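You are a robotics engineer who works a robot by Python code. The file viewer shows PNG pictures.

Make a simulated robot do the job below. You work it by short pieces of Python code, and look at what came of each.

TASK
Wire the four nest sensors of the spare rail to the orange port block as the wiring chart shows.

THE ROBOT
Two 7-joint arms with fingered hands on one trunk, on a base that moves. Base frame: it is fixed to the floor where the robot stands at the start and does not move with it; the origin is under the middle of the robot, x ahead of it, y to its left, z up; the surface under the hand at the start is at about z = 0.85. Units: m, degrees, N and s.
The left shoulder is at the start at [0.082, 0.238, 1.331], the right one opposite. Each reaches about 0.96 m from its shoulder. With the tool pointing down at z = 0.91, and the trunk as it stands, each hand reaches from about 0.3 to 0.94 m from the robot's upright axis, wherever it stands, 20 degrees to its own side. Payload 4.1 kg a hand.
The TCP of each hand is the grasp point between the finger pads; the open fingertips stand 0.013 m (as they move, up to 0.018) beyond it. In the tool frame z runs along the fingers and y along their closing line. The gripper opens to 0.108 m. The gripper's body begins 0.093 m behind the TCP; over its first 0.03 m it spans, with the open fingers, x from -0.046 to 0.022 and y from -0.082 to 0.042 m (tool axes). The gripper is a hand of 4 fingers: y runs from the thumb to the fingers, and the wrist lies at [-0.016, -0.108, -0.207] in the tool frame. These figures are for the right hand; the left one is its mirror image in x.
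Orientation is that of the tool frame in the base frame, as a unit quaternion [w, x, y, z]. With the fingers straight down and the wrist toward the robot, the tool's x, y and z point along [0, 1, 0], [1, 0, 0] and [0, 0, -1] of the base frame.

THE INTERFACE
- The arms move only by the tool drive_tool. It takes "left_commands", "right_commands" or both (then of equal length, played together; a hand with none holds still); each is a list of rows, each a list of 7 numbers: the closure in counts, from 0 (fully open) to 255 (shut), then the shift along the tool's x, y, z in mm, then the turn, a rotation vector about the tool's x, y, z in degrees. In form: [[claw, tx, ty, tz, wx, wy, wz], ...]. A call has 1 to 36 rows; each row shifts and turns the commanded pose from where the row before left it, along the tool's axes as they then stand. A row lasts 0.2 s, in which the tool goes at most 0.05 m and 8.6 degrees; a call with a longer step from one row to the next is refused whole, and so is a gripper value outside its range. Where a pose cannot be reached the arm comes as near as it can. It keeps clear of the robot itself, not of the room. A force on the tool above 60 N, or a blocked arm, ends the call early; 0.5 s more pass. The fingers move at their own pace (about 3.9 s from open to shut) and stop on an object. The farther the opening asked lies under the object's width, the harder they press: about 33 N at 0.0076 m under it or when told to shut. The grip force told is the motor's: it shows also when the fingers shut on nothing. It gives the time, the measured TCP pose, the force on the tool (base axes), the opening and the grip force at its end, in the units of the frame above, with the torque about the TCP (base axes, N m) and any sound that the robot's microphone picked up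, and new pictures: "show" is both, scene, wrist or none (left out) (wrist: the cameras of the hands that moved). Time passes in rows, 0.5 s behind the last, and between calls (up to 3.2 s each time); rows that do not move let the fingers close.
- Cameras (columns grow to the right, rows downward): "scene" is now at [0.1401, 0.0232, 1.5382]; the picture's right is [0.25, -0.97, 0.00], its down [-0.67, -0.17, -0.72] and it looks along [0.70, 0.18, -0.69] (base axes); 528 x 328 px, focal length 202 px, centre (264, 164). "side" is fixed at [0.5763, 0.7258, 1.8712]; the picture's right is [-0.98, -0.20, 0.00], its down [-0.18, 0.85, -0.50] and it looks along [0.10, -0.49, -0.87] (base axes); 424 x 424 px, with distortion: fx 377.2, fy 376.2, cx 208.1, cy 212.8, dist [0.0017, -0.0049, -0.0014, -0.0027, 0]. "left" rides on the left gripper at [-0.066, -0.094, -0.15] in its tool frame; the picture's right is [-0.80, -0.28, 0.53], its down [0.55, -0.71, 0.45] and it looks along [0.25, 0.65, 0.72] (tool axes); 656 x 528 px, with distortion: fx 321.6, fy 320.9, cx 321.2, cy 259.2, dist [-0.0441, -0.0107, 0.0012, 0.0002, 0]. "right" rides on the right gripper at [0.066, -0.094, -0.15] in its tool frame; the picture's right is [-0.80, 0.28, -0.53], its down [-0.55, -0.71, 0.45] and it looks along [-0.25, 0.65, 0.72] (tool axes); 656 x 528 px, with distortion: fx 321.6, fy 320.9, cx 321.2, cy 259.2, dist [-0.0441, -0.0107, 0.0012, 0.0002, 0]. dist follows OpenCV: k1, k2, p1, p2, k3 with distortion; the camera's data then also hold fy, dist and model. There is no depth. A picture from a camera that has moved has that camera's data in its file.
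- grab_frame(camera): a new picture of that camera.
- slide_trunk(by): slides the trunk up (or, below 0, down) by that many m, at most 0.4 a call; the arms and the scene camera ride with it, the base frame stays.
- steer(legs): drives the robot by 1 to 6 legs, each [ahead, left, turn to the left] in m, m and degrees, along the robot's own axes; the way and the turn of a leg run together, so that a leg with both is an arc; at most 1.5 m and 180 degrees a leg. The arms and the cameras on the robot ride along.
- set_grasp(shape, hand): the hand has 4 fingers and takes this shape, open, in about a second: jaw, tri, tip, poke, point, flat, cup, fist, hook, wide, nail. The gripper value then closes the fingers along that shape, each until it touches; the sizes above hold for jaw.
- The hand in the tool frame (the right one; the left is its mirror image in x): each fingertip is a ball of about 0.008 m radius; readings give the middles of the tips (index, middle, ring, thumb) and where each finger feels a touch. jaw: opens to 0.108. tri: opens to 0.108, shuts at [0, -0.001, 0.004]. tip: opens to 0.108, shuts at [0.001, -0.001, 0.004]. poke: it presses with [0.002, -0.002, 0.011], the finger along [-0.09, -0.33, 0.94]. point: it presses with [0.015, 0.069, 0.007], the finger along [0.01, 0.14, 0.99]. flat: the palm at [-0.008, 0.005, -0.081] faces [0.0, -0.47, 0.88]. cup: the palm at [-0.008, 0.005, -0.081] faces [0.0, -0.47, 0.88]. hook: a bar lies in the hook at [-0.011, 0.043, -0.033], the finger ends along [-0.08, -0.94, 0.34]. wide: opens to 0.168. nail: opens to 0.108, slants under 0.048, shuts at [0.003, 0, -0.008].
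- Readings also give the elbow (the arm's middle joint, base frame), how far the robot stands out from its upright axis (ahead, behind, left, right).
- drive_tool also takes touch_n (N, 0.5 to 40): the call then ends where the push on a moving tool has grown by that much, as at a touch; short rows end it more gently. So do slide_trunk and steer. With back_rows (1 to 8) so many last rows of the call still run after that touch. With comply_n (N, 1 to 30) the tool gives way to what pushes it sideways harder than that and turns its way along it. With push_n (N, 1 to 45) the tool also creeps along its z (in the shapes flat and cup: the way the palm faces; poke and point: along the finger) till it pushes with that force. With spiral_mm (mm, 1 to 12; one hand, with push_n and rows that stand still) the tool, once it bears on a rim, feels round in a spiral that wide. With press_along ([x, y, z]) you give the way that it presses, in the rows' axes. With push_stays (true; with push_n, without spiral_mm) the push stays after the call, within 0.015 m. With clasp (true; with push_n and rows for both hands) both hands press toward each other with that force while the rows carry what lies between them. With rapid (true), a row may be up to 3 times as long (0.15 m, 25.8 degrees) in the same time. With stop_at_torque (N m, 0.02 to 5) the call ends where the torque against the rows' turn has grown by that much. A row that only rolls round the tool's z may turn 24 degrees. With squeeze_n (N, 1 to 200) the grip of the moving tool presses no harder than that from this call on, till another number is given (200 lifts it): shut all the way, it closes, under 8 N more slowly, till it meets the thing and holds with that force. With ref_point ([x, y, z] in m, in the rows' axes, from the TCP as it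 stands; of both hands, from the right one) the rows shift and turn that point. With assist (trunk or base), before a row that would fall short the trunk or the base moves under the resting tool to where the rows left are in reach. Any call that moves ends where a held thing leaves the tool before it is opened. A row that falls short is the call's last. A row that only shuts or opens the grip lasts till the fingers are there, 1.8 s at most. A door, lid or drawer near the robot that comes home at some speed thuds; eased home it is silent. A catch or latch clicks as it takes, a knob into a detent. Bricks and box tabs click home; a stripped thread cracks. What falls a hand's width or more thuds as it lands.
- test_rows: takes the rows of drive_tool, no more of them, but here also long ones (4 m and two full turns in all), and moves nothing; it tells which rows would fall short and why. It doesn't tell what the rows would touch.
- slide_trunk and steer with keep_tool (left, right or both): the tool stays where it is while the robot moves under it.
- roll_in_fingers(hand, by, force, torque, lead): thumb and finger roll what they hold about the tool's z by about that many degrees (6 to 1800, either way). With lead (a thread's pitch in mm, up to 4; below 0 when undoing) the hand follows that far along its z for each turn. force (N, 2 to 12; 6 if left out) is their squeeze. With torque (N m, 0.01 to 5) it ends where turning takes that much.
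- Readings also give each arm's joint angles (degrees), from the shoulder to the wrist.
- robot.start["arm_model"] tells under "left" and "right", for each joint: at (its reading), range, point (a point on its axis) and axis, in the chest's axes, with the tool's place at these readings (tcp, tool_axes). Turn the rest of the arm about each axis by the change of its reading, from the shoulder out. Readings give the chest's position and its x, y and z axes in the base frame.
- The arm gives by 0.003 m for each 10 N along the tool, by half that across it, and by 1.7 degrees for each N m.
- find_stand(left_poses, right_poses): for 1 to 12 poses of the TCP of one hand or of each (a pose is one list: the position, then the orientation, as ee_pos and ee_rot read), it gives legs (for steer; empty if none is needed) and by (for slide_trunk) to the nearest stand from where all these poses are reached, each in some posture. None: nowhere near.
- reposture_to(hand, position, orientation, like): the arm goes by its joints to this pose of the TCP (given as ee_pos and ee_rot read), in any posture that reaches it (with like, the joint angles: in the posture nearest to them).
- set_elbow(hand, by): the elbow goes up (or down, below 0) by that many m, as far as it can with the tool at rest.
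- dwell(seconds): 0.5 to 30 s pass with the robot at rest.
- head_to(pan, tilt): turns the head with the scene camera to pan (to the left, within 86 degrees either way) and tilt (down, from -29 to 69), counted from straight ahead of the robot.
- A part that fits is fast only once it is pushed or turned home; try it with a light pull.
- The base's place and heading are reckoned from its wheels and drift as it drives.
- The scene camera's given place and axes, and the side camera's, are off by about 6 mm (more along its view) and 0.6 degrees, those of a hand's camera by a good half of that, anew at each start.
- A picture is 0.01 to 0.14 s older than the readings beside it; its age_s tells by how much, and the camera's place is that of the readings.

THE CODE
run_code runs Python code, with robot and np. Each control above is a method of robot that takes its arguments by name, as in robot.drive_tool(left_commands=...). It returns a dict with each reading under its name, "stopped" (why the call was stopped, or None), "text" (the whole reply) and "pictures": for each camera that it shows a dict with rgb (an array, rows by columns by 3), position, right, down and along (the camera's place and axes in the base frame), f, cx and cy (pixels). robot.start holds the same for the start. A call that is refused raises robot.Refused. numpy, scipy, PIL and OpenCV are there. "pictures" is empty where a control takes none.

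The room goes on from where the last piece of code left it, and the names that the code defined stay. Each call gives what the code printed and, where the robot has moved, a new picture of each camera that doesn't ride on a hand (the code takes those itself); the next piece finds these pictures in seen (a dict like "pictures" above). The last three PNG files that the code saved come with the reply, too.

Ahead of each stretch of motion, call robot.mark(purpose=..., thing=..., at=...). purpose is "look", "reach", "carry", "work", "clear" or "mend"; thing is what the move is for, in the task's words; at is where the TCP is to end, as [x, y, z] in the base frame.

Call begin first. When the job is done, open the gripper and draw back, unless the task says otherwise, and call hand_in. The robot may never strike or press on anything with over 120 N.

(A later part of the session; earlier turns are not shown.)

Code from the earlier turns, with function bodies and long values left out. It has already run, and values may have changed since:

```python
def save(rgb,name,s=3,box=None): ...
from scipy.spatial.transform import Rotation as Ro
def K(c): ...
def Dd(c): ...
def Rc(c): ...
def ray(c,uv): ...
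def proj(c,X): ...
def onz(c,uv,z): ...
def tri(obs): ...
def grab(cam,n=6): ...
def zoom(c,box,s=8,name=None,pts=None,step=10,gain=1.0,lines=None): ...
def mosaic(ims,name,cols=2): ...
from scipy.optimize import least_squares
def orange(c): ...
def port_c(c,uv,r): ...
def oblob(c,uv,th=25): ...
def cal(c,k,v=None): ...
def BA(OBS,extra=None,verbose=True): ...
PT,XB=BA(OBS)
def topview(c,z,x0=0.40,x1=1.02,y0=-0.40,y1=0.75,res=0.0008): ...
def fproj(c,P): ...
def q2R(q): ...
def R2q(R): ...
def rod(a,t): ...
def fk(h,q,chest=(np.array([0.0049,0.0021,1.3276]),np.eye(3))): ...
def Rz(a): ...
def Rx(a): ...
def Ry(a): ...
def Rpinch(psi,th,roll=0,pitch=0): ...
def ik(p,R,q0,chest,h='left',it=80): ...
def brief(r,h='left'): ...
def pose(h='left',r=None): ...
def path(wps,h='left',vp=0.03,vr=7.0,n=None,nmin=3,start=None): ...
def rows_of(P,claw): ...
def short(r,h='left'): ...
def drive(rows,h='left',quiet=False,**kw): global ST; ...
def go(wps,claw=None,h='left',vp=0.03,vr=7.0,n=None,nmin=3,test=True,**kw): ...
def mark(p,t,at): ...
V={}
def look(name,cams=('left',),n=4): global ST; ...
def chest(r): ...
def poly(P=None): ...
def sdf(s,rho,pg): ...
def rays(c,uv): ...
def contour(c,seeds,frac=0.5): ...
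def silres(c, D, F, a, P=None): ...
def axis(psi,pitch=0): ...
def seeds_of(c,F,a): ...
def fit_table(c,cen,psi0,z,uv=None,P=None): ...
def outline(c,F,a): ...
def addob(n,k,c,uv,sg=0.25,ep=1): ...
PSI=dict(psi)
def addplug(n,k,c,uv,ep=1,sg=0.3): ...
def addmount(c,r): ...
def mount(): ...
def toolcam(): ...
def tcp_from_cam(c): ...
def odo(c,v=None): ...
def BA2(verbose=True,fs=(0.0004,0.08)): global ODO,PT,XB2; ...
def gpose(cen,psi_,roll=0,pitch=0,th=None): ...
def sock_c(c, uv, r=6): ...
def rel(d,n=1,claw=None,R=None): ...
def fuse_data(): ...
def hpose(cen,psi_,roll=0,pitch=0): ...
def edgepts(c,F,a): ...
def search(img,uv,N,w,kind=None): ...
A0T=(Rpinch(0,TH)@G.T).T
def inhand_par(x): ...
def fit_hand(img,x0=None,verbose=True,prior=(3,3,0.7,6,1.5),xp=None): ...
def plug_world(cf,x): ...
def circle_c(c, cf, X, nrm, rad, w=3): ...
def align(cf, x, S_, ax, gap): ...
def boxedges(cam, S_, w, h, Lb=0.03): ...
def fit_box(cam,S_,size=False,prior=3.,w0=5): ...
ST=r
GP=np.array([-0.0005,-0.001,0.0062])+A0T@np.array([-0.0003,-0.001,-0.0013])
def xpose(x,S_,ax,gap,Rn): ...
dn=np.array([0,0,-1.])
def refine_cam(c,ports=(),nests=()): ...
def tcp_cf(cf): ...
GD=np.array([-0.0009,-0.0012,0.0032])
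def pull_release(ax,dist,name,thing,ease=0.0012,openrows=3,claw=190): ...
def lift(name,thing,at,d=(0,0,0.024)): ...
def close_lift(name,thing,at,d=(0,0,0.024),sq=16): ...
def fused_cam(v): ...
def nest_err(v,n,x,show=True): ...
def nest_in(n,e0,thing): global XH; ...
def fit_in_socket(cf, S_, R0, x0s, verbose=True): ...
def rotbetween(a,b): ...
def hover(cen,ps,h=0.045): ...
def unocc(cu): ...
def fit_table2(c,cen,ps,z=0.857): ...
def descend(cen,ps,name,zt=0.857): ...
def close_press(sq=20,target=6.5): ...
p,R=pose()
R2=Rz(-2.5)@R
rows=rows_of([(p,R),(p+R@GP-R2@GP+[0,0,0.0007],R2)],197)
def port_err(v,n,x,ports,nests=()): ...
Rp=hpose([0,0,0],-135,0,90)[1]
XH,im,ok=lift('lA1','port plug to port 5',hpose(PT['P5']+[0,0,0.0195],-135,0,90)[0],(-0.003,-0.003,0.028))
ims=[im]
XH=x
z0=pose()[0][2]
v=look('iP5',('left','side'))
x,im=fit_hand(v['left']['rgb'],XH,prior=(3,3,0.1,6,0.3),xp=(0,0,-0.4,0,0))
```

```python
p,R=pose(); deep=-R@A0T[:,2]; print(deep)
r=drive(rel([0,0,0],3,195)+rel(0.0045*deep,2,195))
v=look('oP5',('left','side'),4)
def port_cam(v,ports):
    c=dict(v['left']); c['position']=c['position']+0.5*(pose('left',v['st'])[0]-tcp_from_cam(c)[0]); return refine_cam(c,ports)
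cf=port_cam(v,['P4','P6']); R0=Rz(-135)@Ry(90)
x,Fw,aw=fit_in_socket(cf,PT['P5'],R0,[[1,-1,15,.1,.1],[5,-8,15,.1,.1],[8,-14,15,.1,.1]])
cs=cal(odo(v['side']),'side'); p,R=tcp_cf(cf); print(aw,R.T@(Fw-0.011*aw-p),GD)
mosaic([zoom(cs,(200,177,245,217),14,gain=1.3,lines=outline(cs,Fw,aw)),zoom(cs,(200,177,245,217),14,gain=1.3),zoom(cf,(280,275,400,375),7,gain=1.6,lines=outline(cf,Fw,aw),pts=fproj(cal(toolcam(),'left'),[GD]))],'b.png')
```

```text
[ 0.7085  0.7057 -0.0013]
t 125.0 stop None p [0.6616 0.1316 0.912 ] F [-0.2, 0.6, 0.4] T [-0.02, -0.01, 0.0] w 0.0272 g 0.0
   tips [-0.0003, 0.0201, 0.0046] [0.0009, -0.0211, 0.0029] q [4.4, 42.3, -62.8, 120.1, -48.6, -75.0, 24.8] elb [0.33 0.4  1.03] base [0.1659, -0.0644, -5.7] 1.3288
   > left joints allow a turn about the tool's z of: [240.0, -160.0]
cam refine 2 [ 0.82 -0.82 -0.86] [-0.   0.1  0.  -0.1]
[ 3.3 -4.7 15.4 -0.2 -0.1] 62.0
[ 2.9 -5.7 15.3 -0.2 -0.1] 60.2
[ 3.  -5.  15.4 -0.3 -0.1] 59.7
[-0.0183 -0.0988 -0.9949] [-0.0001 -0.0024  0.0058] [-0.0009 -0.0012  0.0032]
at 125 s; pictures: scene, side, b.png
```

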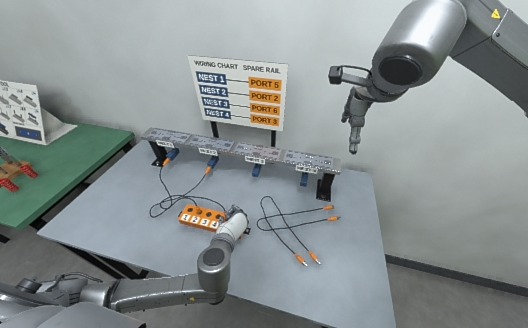

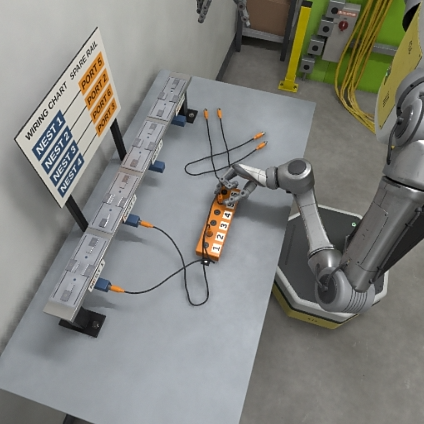

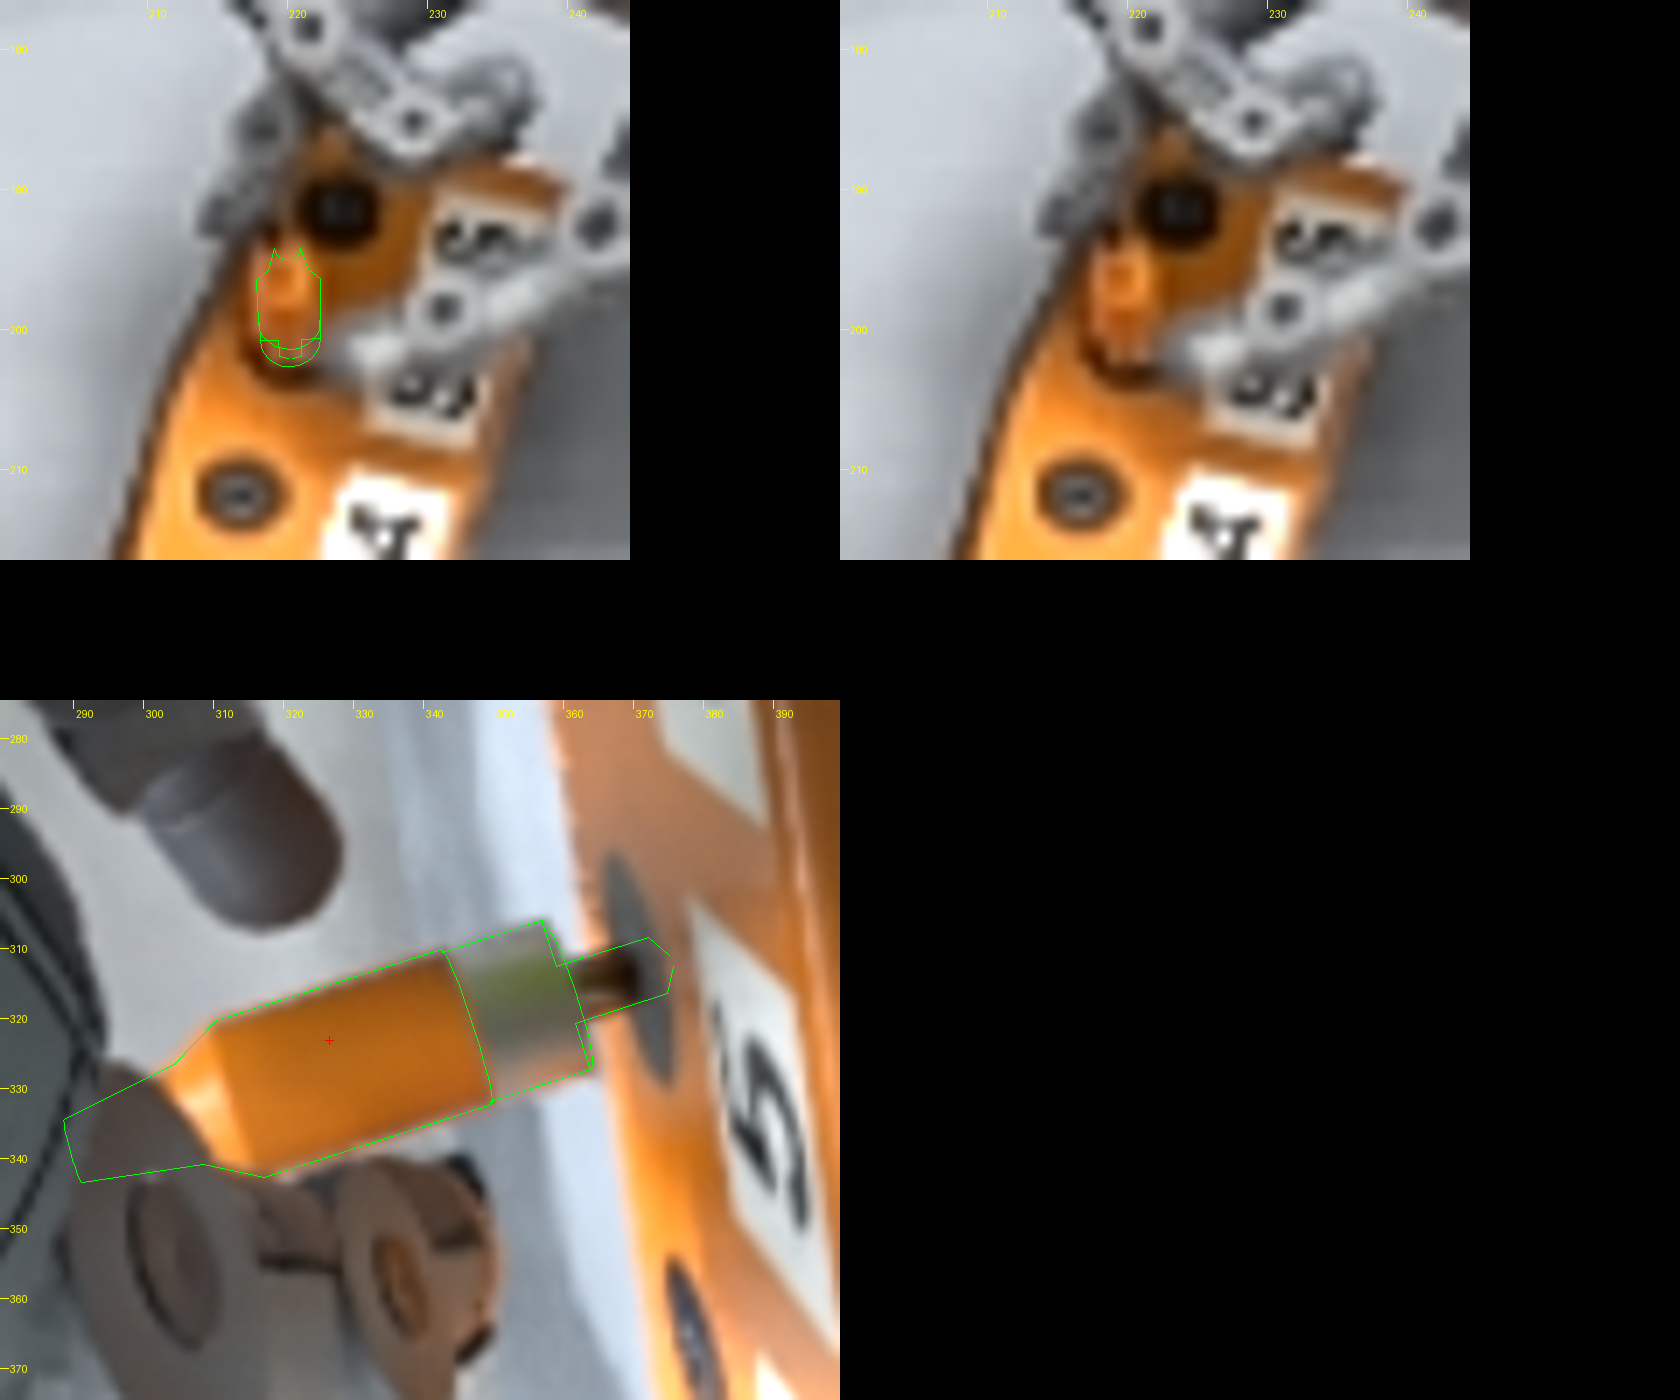

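```python
def regrip_push(cf,S_,ax,Fw,aw,out,name,claw=195,kst=2600):
    p,R=tcp_cf(cf); bc=Fw-0.011*aw; tilt=rotbetween(ax,aw)
    R2=Ro.from_rotvec(0.5*tilt).as_matrix()@R; p2=bc-R2@GD
    r=drive(rows_of([(p,R),(p2,R2)],claw)+[[claw,0,0,0,0,0,0]]+[[255,0,0,0,0,0,0]]*2,squeeze_n=26)
    assert r['left_grip_force']>20 and r['left_width']>0.007
    P=[(S_+Ro.from_rotvec(-0.9*tilt*s).apply(p2-S_)+0.002*s*ax,Ro.from_rotvec(-0.9*tilt*s).as_matrix()@R2) for s in [0,0.35,0.7,1]]
    d=out-0.0089+15.5/kst-0.002
    r=drive(rows_of(P,255)+rel(d*ax,9,255,P[-1][1]),touch_n=24)
    v=look(name); zoom(v['left'],(300,275,410,360),8,'b.png',gain=1.6)
    return r
r=regrip_push(cf,PT['P5'],dn,Fw,aw,x[2]/1000,'mP5')
if 'snap' in r['text']:
    f=-np.array(r['left_force'])@dn
    ok=pull_release(dn,(f+3.2)/2600,'wP5','port plug in port 5')
    cs=cal(odo(V['wP5o']['side']),'side'); topview(cs,0.854).save('c.png')
```

```text
t 127.5 stop None p [0.6643 0.1339 0.9112] F [-0.3, 0.4, 0.2] T [0.0, -0.01, 0.0] w 0.0081 g 25.7
   tips [-0.0025, 0.0099, 0.004] [-0.0003, -0.0123, 0.0023] q [3.7, 43.3, -61.7, 120.7, -48.0, -73.0, 27.4] elb [0.33 0.41 1.03] base [0.1659, -0.0644, -5.7] 1.3288
   > left_mean force: [0.16, -0.4, 0.16]
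   > left_touch: [[-0.0006, 0.0064, 0.0039], -, -, [0.0004, -0.0079, 0.0031]]
   > right_mean force: [0.08, 0.03, -0.19]
   > left joints allow a turn about the tool's z of: [250.0, -160.0]
t 130.4 stop None p [0.6631 0.1314 0.9047] F [-1.3, -0.5, 12.9] T [0.06, -0.03, 0.0] w 0.0079 g 25.8
   tips [-0.0009, 0.01, 0.0041] [-0.0003, -0.0123, 0.0023] q [4.3, 41.4, -63.1, 117.5, -50.9, -74.6, 24.6] elb [0.32 0.39 1.03] base [0.1659, -0.0644, -5.7] 1.3283
   > left_touch: [[-0.0012, 0.0068, 0.0048], -, -, [0.0003, -0.008, 0.0035]]
   > left joints allow a turn about the tool's z of: [240.0, -160.0]
   > heard: snap
t 131.9 stop None p [0.6632 0.1318 0.9055] F [-0.7, -3.7, 0.7] T [-0.02, -0.05, -0.01] w 0.008 g 25.2
   tips [-0.0015, 0.01, 0.004] [-0.0003, -0.0123, 0.0023] q [4.2, 41.5, -63.0, 118.1, -50.5, -74.8, 24.2] elb [0.33 0.4  1.03] base [0.1659, -0.0644, -5.7] 1.328
   > left_mean force: [-0.68, -2.34, 0.31]
   > left_touch: [[-0.0011, 0.0058, 0.0042], -, -, [0.0002, -0.0081, 0.0034]]
   > right_mean force: [-0.13, 0.27, 0.01]
   > left joints allow a turn about the tool's z of: [240.0, -160.0]
t 133.0 stop None p [0.6631 0.132  0.9058] F [0.6, -3.3, -0.4] T [-0.03, -0.03, -0.03] w 0.008 g 25.8
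   tips [-0.0015, 0.01, 0.004] [-0.0003, -0.0123, 0.0023] q [4.1, 41.6, -63.0, 118.2, -50.5, -74.8, 24.2] elb [0.32 0.39 1.03] base [0.1659, -0.0644, -5.7] 1.3282
   > left_mean force: [0.45, -2.74, -0.11]
   > left_touch: [[-0.001, 0.0052, 0.0057], -, -, [0.0001, -0.0087, 0.003]]
   > right_mean force: [0.2, -0.08, -0.28]
   > left joints allow a turn about the tool's z of: [240.0, -160.0]
pull 0.4 0.11
Traceback (most recent call last):
  File "code66", line 16, in <module>
    cs=cal(odo(V['wP5o']['side']),'side'); topview(cs,0.854).save('c.png')
               ~^^^^^^^^
KeyError: 'wP5o'
at 133 s; pictures: scene, side, b.png, a.png
```

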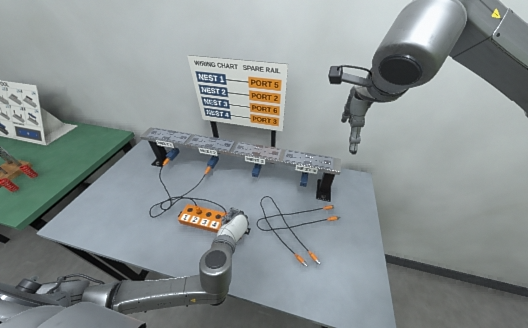

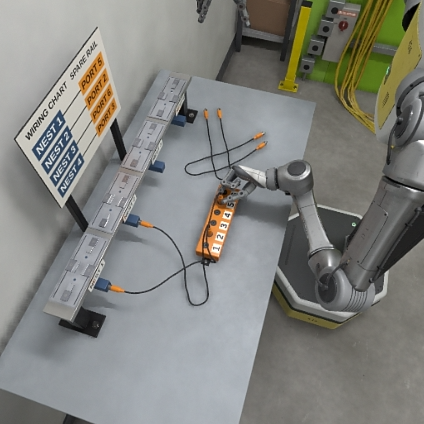

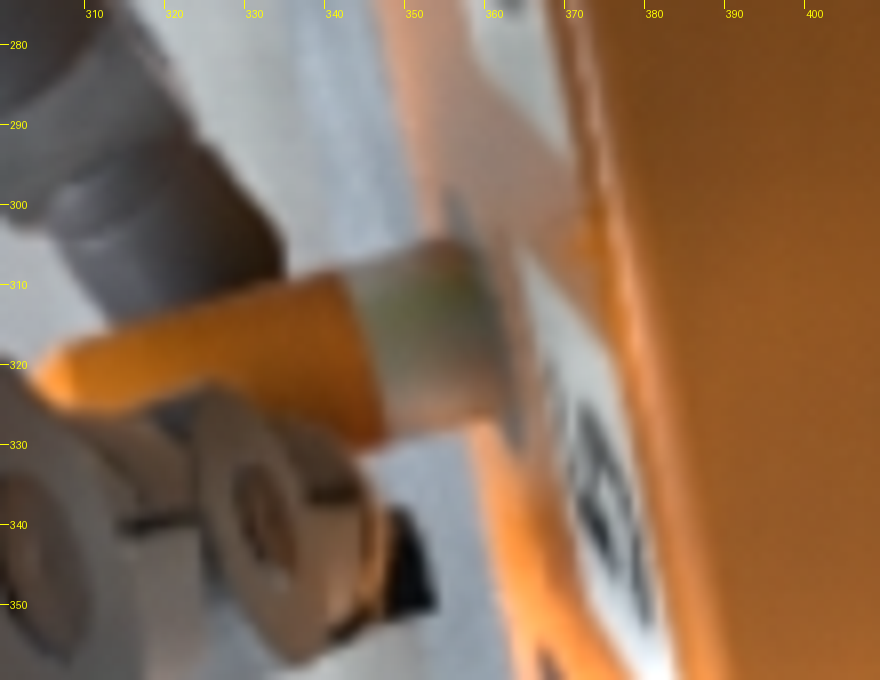

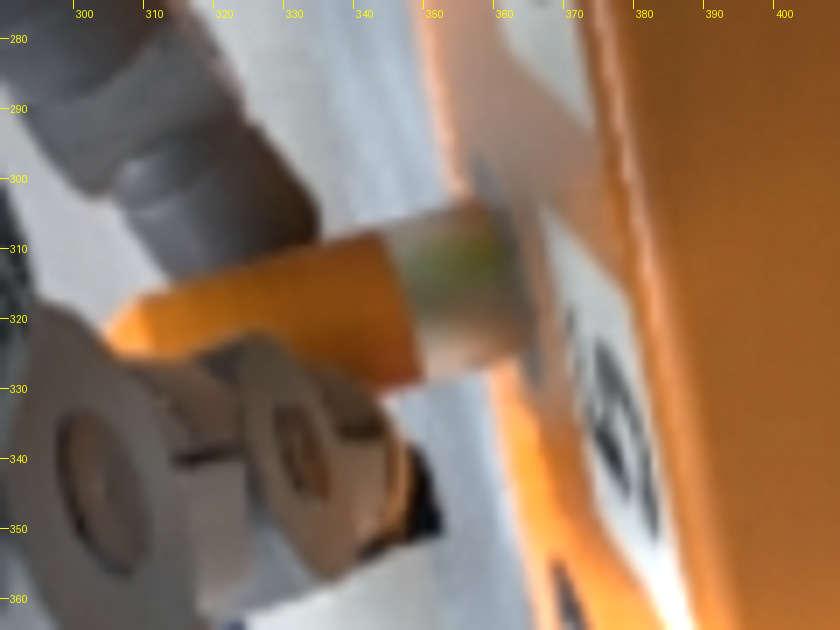

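```python
def pull_release(ax,dist,name,thing,ease=0.0012,openrows=3,claw=190,n=3):
    F=np.array(ST['left_force']); lat=(F-ax*(F@ax))/3500 if abs(F@ax)<3 else np.zeros(3)
    r=drive(rel(-dist*ax+lat,n)+rel([0,0,0],2)); f=np.array(r['left_force'])@ax; fm=np.array(r['left_mean force'])@ax
    if max(f,fm)<1.5:
        r=drive(rel(-min(0.004,(3.5-f)/1700)*ax,1)+rel([0,0,0],2)); f=np.array(r['left_force'])@ax; fm=np.array(r['left_mean force'])@ax
    v=look(name); im=zoom(v['left'],(290,275,410,365),7,gain=1.6); print('pull',f,fm)
    ok=max(f,fm)>1.5
    if ok:
        mark('clear',thing,pose()[0]-0.04*pose()[1][:,2])
        r=drive(rel(ease*ax,1,claw)+rel([0,0,0],openrows,claw),quiet=True)
        v=look(name+'o',('left','side','scene')); mosaic([im,zoom(v['left'],(290,275,410,365),7,gain=1.6)],'a.png')
        topview(cal(odo(v['side']),'side'),0.854).save('c.png')
    else: im.save('a.png')
    return ok
ok=pull_release(dn,0.002,'wP5','port plug in port 5',n=1)
print(ST['right_ee_pos'],ST['right_elbow'],ST['right_joint angles'])
```

```text
t 134.1 stop None p [0.6631 0.1312 0.9063] F [0.2, -2.4, -1.9] T [-0.07, -0.02, 0.0] w 0.0079 g 25.3
   tips [-0.0015, 0.01, 0.004] [-0.0003, -0.0123, 0.0023] q [4.1, 41.5, -62.9, 118.4, -50.4, -74.9, 24.0] elb [0.32 0.39 1.03] base [0.1659, -0.0644, -5.7] 1.3281
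   > left_mean force: [0.08, -1.81, -1.95]
   > left_touch: [[-0.0017, 0.0062, 0.0058], -, -, [-0.0004, -0.0079, 0.0022]]
   > right_mean force: [0.1, 0.09, -0.23]
   > left joints allow a turn about the tool's z of: [240.0, -160.0]
pull 1.9 1.95
[0.729, -0.1905, 1.2531] [0.5602, -0.5085, 1.3543] [79.7, 45.5, -43.7, 110.6, -119.0, 105.3, -111.1]
at 135 s; pictures: scene, side, a.png, c.png
```

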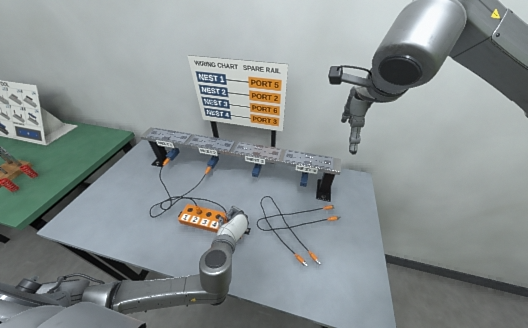

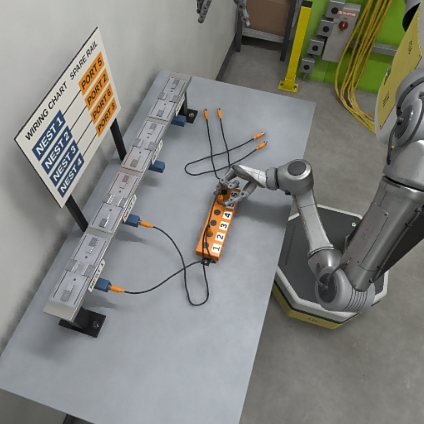

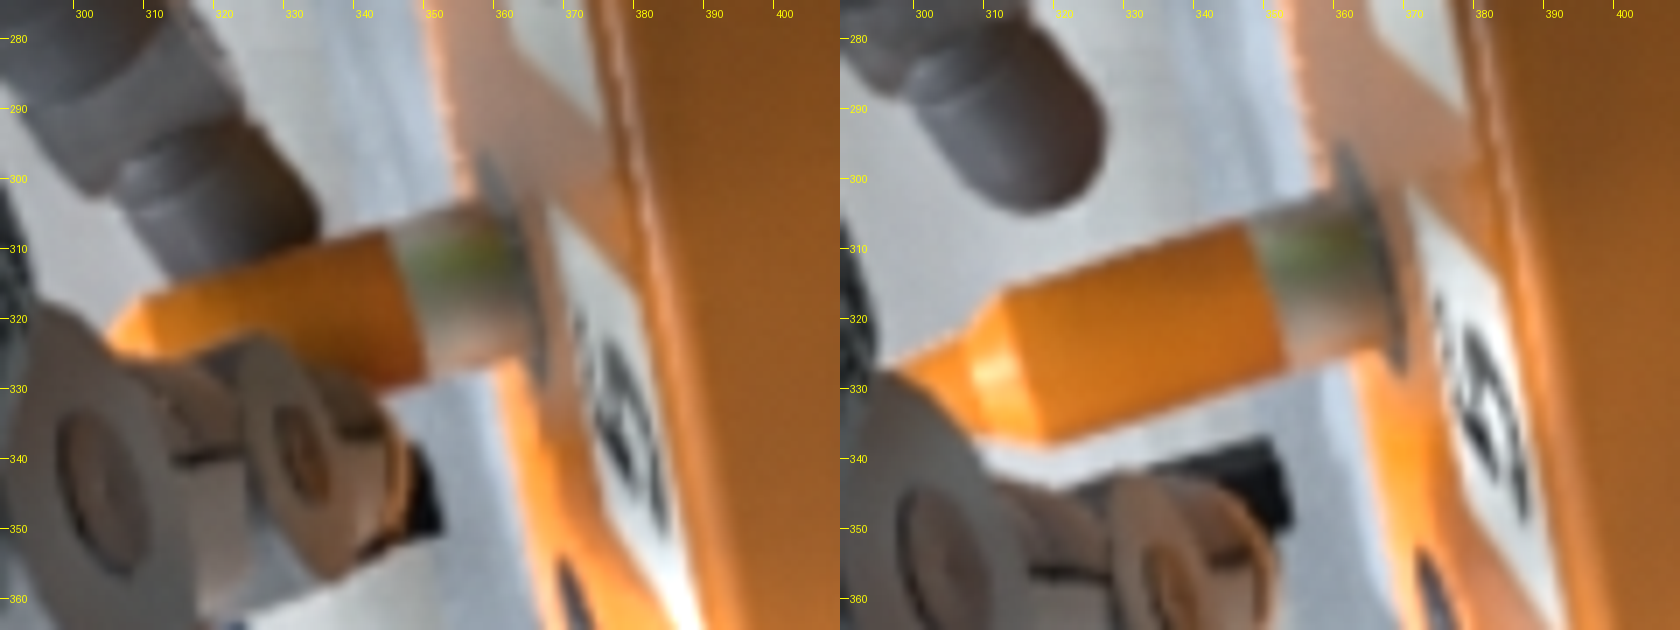

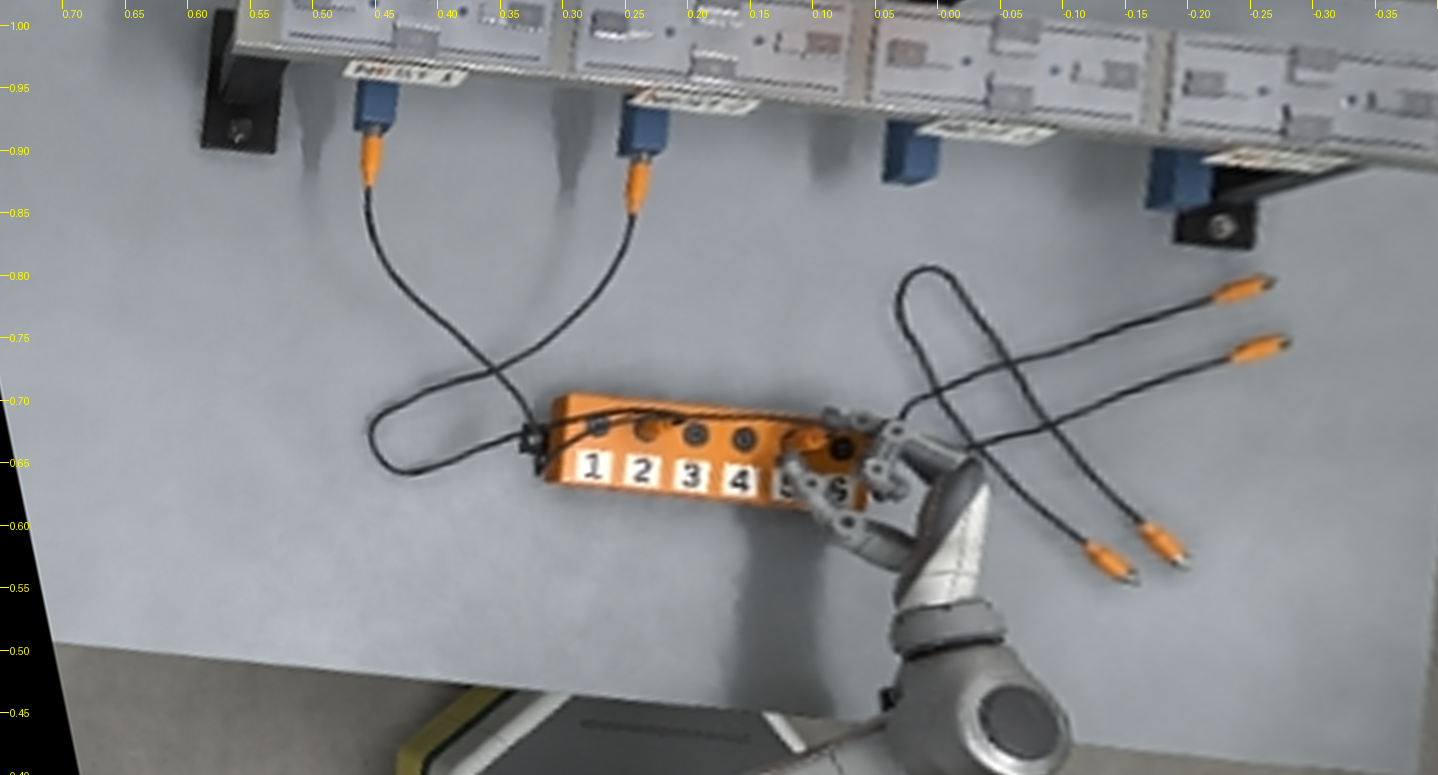

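```python
v=V['wP5o']; cl=fused_cam(v); cs=cal(odo(v['side']),'side'); cc=cal(v['scene'],'scene')
mosaic([zoom(cs,(170,165,260,315),7,gain=1.2),zoom(cc,(140,165,260,245),8,gain=1.2)],'a.png')
zoom(cl,(180,280,460,528),4,'b.png',step=20,gain=1.3)
```

```text
at 135 s; pictures: a.png, b.png
```

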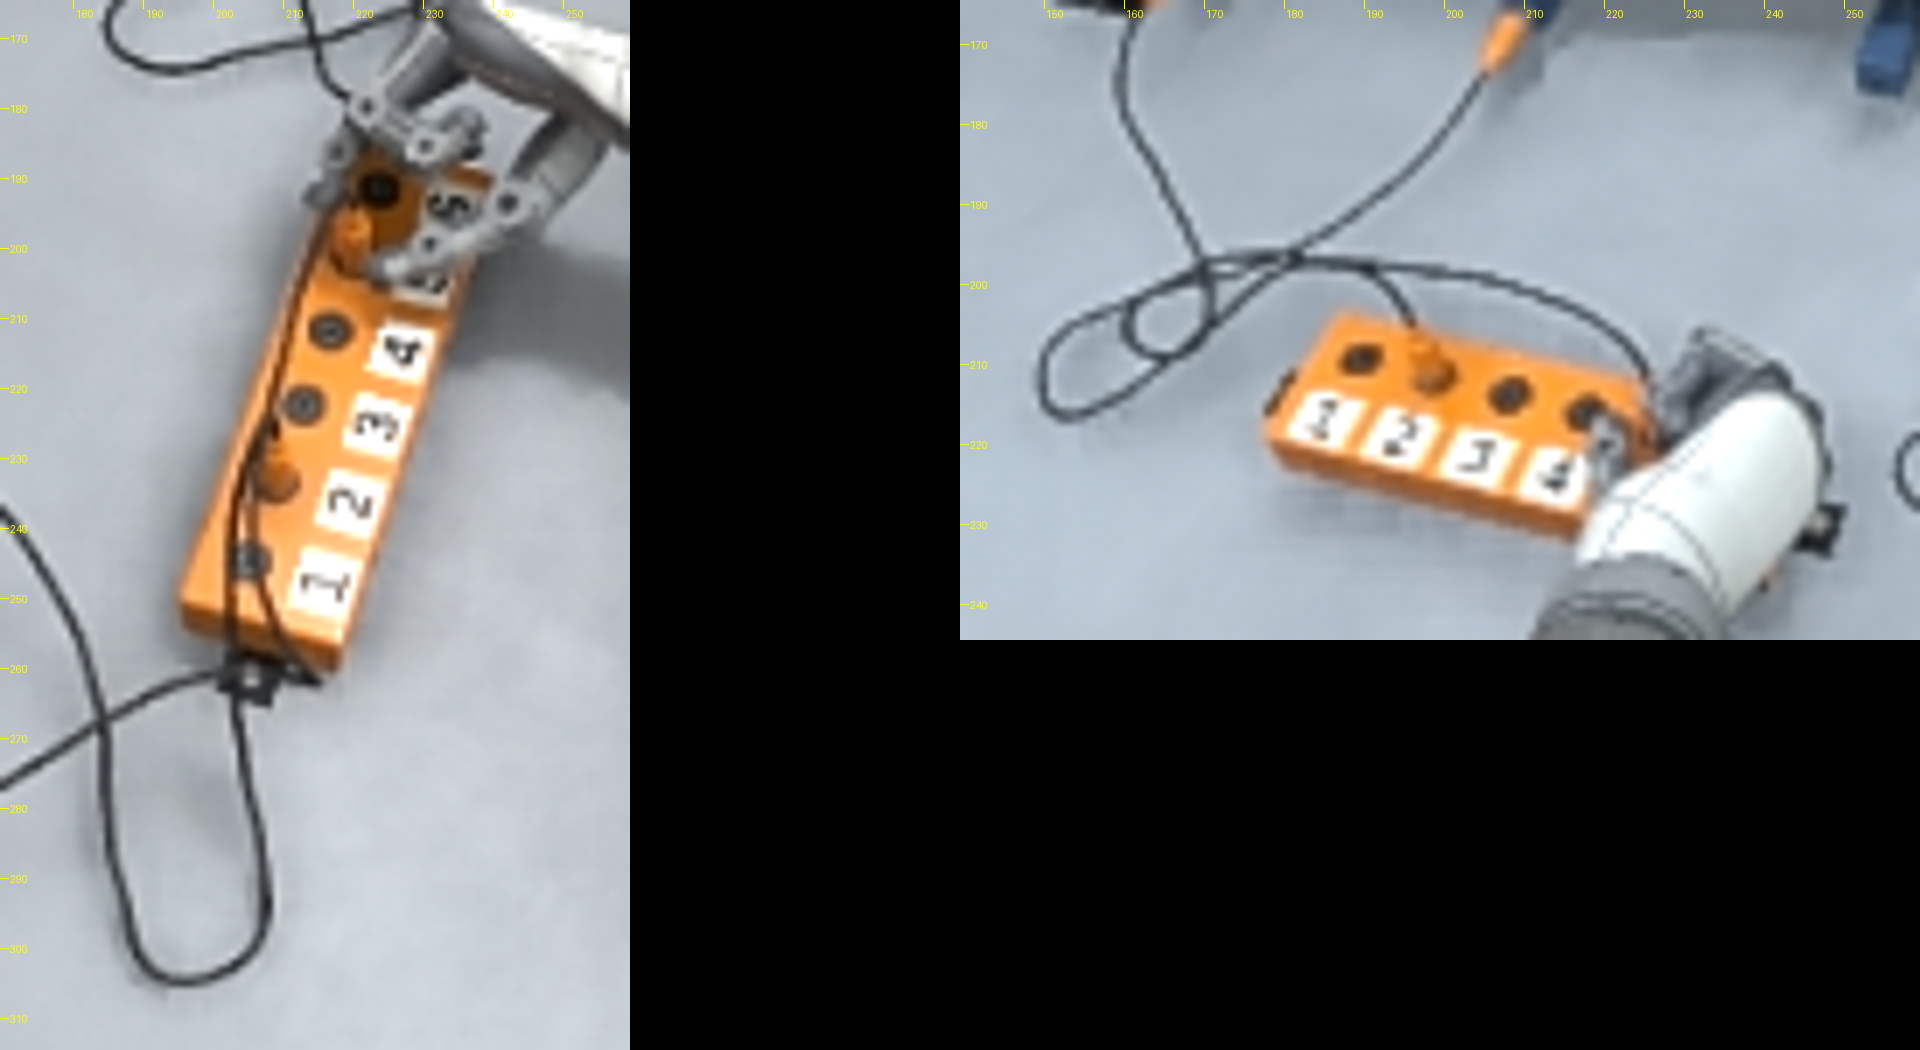

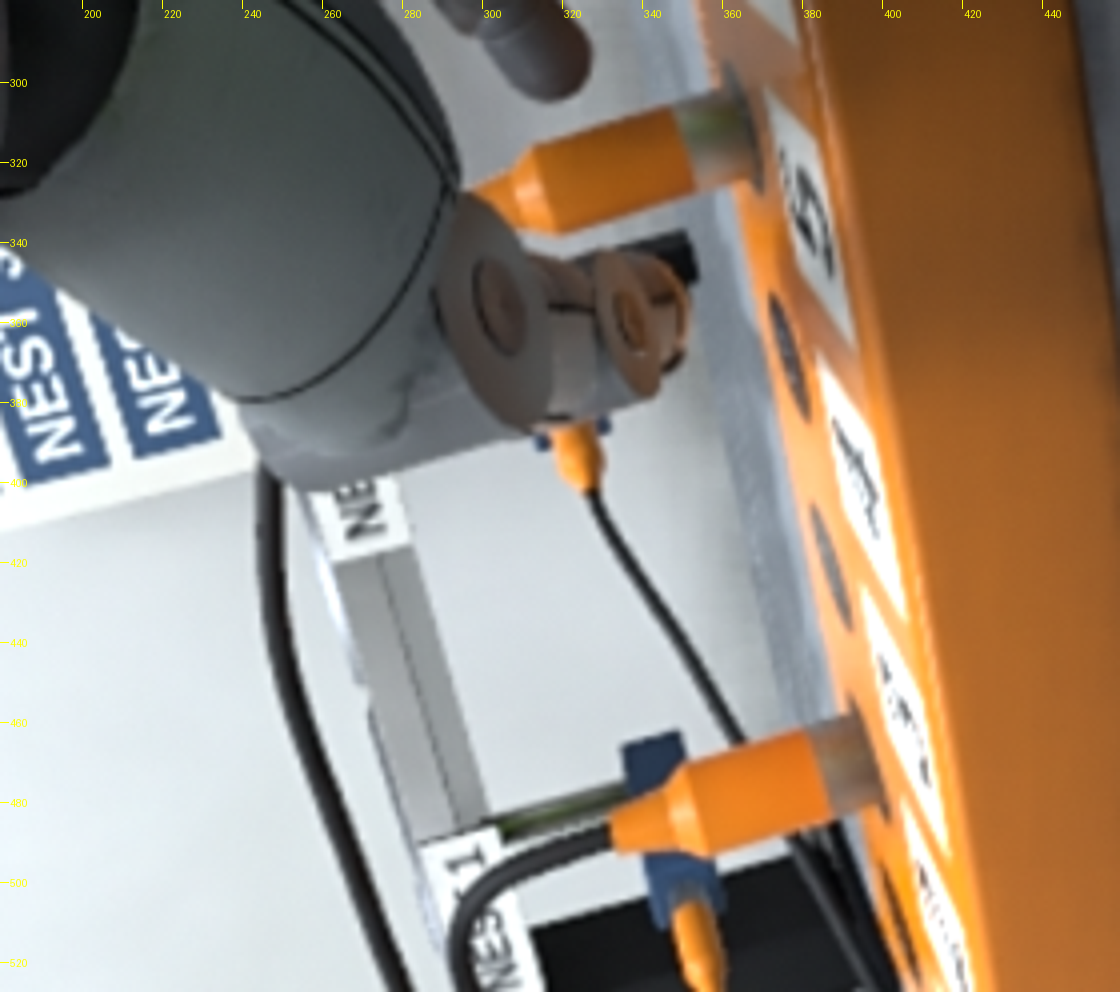

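```python
print('post',onz(cs,(290,86),0),'wall foot',onz(cs,(350,97),0))
for n in ['D1','D2','C1','C2']: print(n,PT[n],fit_table(cs,PT[n],PSI[n],0.857)[:3])
def hover(cen,ps,h=0.04): return hpose(np.array(cen)+[0,0,h]+Rz(ps)@np.array([0,-0.45*h,0]),ps)
cen=np.r_[PT['D2'][:2],0.857]; ps=-128.5
p,R=pose()
wp=[(p+[-0.022,-0.022,0.012],R),hpose([0.60,0.0,0.945],-132,0,45),hover(cen,ps)]
rl=rows_of(path(wp,vr=7.3),190); n=len(rl)
pr,Rr_=pose('right'); rr=rows_of(path([([0.66,-0.41,1.31],Rr_)],'right',n=n),0)
t=robot.test_rows(left_commands=rl,right_commands=rr); print(t['text'],n)
if 'every row' in t['text'] and 'short' not in t['text']:
    mark('reach','port plug of the cable for nest 3',hpose(cen,ps)[0])
    r=drive(rl,right_commands=rr); print(r['right_ee_pos'],r['right_elbow'])
    v=look('hD2',('left',)); c=v['left']; addmount(c,ST); save(c['rgb'],'b.png',1.5)
    ft=fit_table2(fused_cam(v),cen,ps); print(ft)
```

```text
post [ 0.4404 -1.4445  0.    ] wall foot [ 0.022  -1.4204  0.    ]
D1 [ 0.5841 -0.1778  0.8586] (array([ 0.5839, -0.1796,  0.857 ]), np.float64(-134.07006821949778), np.float64(1.3032664014692408))
D2 [ 0.5701 -0.1345  0.8585] (array([ 0.5698, -0.1357,  0.857 ]), np.float64(-125.69983584154922), np.float64(0.7435159553114725))
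C1 [ 0.7877 -0.2409  0.859 ] (array([ 0.7883, -0.2423,  0.857 ]), np.float64(-73.05684027532078), np.float64(0.8478885259910898))
C2 [ 0.7405 -0.2535  0.8586] (array([ 0.7406, -0.2562,  0.857 ]), np.float64(-70.33132027725047), np.float64(1.049600382797701))
every row is in reach
left fingertips at the last pose, as now bent (base frame): [[0.576, -0.136, 0.899], [0.576, -0.09, 0.946], [0.585, -0.073, 0.944], [0.54, -0.109, 0.9]]
right fingertips at the last pose, as now bent (base frame): [[0.718, -0.408, 1.306], [0.717, -0.427, 1.306], [0.715, -0.445, 1.31], [0.595, -0.412, 1.308]] 16
t 139.8 stop None p [ 0.5576 -0.1211  0.9026] F [0.6, 0.4, 0.3] T [0.02, -0.01, 0.01] w 0.0299 g 0.1
   tips [0.0004, 0.0214, 0.0042] [0.0011, -0.023, 0.0025] q [-0.9, 12.3, -38.1, 129.3, 24.2, -77.3, 28.1] elb [0.28 0.23 0.95] base [0.1659, -0.0644, -5.7] 1.3285
   > left joints allow a turn about the tool's z of: [240.0, -50.0]
   > right joints allow a turn about the tool's z of: [320.0, -30.0]
[0.6561, -0.4106, 1.3096] [0.3528, -0.6653, 1.4185]
(array([ 0.5722, -0.1324,  0.857 ]), np.float64(-127.99772376606873), np.float64(0.10551272552804125), 80)
at 140 s; pictures: scene, side, b.png
```

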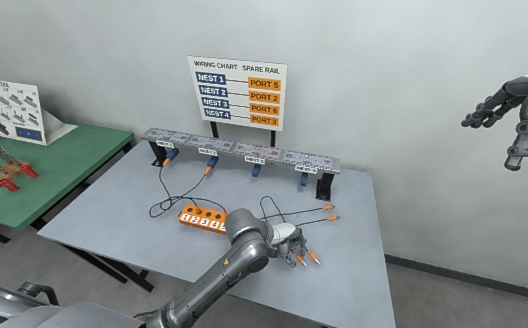

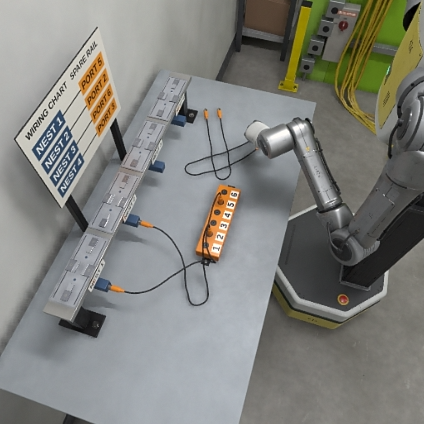

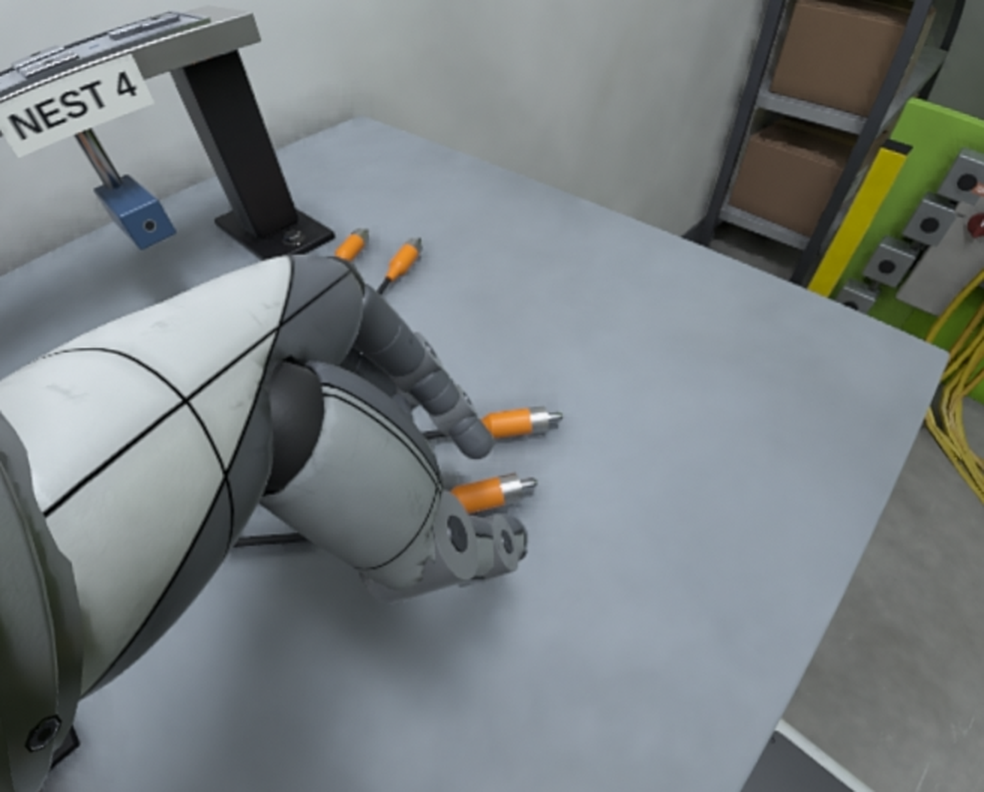

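```python
def descend(cen,ps,name,zt=0.8573):
    cen=np.r_[cen[:2],zt]+Rz(ps)@np.array([0,-0.0015,0]); p,R=hpose(cen,ps)
    vv=V[list(V)[-1]]; st=tcp_cf(fused_cam(vv))
    P=path([(p+[0,0,0.020],R),(p+[0,0,0.003],R)],vp=0.014,start=st)
    drive(rows_of(P,190),quiet=True)
    z=tcp_cf(fused_cam(look(name+'0',n=1)))[0][2]
    r=drive(rel([0,0,-np.clip(0.5*(z-p[2]+0.003),0.001,0.005)],2),touch_n=2.5,quiet=True)
    for i in range(3):
        if r.get('left_touch'): break
        r=drive(rel([0,0,-0.0008],1),quiet=True)
    short(r)
    v=look(name); c=v['left']; addmount(c,ST)
    F,a=inhand_par(np.zeros(5)); tc=cal(toolcam(),'left'); tc['rgb']=c['rgb']
    cu=unocc(contour(tc,seeds_of(tc,F,a))); D=rays(tc,cu)
    s=least_squares(lambda x:silres(tc,D,*inhand_par(np.array([x[0],x[1],0,x[2],0]))),[0.1,0.1,0.1],loss='soft_l1',f_scale=0.2)
    print('steps',i,'target',p,'tcp',tcp_cf(fused_cam(v))[0],'plug off (along,left mm, yaw)',s.x)
    return s.x,zoom(tc,(280,265,410,385),6,gain=1.2,lines=outline(tc,F,a))
x,im=descend(ft[0],ft[1],'tD2'); ims=[im]
if abs(x[0])<2.5 and -0.5<x[1]<3.8 and ST.get('left_touch') and ST['left_grip_force']<2:
    Rp=hpose([0,0,0],-140,0,90)[1]
    XH,im,ok=close_lift('lD2','port plug to port 6',hpose(PT['P6']+[0,0,0.0195],-140,0,90)[0],(0.002,0.006,0.026),sq=20); ims.append(im)
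    if ok:
        wp=[hpose([0.60,-0.04,0.935],-133,0,42),xpose(XH,PT['P6']+[-0.006,-0.010,0],dn,0.026,hpose([0,0,0],-139,0,86)[1]),xpose(XH,PT['P6']+[0.0012,0.0004,0],dn,0.010,Rp)]
        t=go(wp,test='only',vr=7)
        if 'every row' in t['text']:
            r=go(wp,test=False,vr=7)
            v=look('pP6',('left','side')); c=v['left']; addmount(c,ST)
            x,im=fit_hand(c['rgb'],XH,prior=(3,3,0.1,6,0.3),xp=(0,0,-0.4,0,0)); ims.append(im); v['x']=x
            cf,e=port_err(v,'P6',x,['P3','P4','P6'])
mosaic(ims,'a.png',2)
```

```text
t 142.1 stop None p [ 0.5751 -0.1299  0.8638] F [-0.2, 0.1, 0.0] T [0.04, 0.01, -0.02] w 0.0299 g 0.1
   tips [0.0004, 0.0214, 0.0042] [0.0011, -0.023, 0.0025] q [0.1, 12.8, -39.1, 121.6, 24.5, -69.8, 27.2] elb [0.29 0.23 0.95] base [0.1659, -0.0644, -5.7] 1.3286
   > left_touch: [-, -, -, [0.0082, -0.0233, 0.0121]]
   > left joints allow a turn about the tool's z of: [240.0, -50.0]
steps 0 target [ 0.5745 -0.13    0.8637] tcp [ 0.5753 -0.1299  0.8631] plug off (along,left mm, yaw) [ 0.1033  0.334  -0.3911]
t 144.2 stop None p [ 0.5751 -0.13    0.8642] F [0.6, -1.2, 1.9] T [0.0, -0.02, 0.01] w 0.0081 g 9.1
   tips [-0.0019, 0.0109, 0.0042] [-0.0001, -0.0119, 0.0035] q [0.1, 12.8, -39.1, 121.6, 24.5, -69.8, 27.2] elb [0.29 0.23 0.95] base [0.1659, -0.0644, -5.7] 1.3286
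   > left_mean force: [0.06, 0.25, 0.6]
   > left_touch: [[0.0002, 0.0063, 0.0062], -, -, [-0.0003, -0.0064, 0.0057]]
   > right_mean force: [0.07, -0.17, 0.01]
   > left joints allow a turn about the tool's z of: [240.0, -50.0]
in hand (along,left,up mm; yaw,pitch deg) [ 0.24  0.03  0.   -0.42 -0.03] score 27.7 res by kind [np.float64(-0.06), np.float64(-0.53), np.float64(0.28), np.float64(-0.07), np.float64(0.15), np.float64(0.45)]
w 0.0088 g 8.6 None [[0.0002, 0.0055, 0.0057], None, None, [0.0008, -0.0074, 0.0056]]
test: every row is in reach
left fingertips at the last pose, as now bent (base frame): [[0.665, 0.083, 0.921], [0.614, 0.061, 0.962], [0.613, 0.065, 0.982], [0.65, 0.099, 0.921]] 16
t 147.4 stop stopped in row 7 (left hand): the held thing left the tool; the commanded pose is now the measured one p [ 0.5978 -0.0492  0.9421] F [0.3, 0.6, 0.2] T [0.01, -0.01, 0.03] w 0.0001 g 13.7
   tips [-0.0022, 0.0071, 0.0052] [-0.0009, -0.007, 0.0043] q [8.9, 19.9, -53.0, 135.4, -5.4, -91.8, 23.9] elb [0.35 0.26 0.97] base [0.1659, -0.0644, -5.7] 1.3286
   > left joints allow a turn about the tool's z of: [310.0, -70.0]
   > stopped in row 7 (left hand): the held thing left the tool; the commanded pose is now the measured one
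in hand (along,left,up mm; yaw,pitch deg) [-1.35 -0.91 -0.4  -0.27 -0.  ] score 2.4 res by kind [np.float64(-0.46), np.float64(0.69), np.float64(-0.29), np.float64(-0.49), np.float64(0.38), np.float64(0.12)]
cam refine 1 [1.71 0.05 0.15] [0.1 0. ]
err [ -78.0993 -157.5599   34.4094] depth -157.92 axis [-0.5309 -0.5708 -0.6263] port px res [-0.0832  0.0154] 0.03489099811790381
at 149 s; pictures: scene, side, b.png, a.png
```

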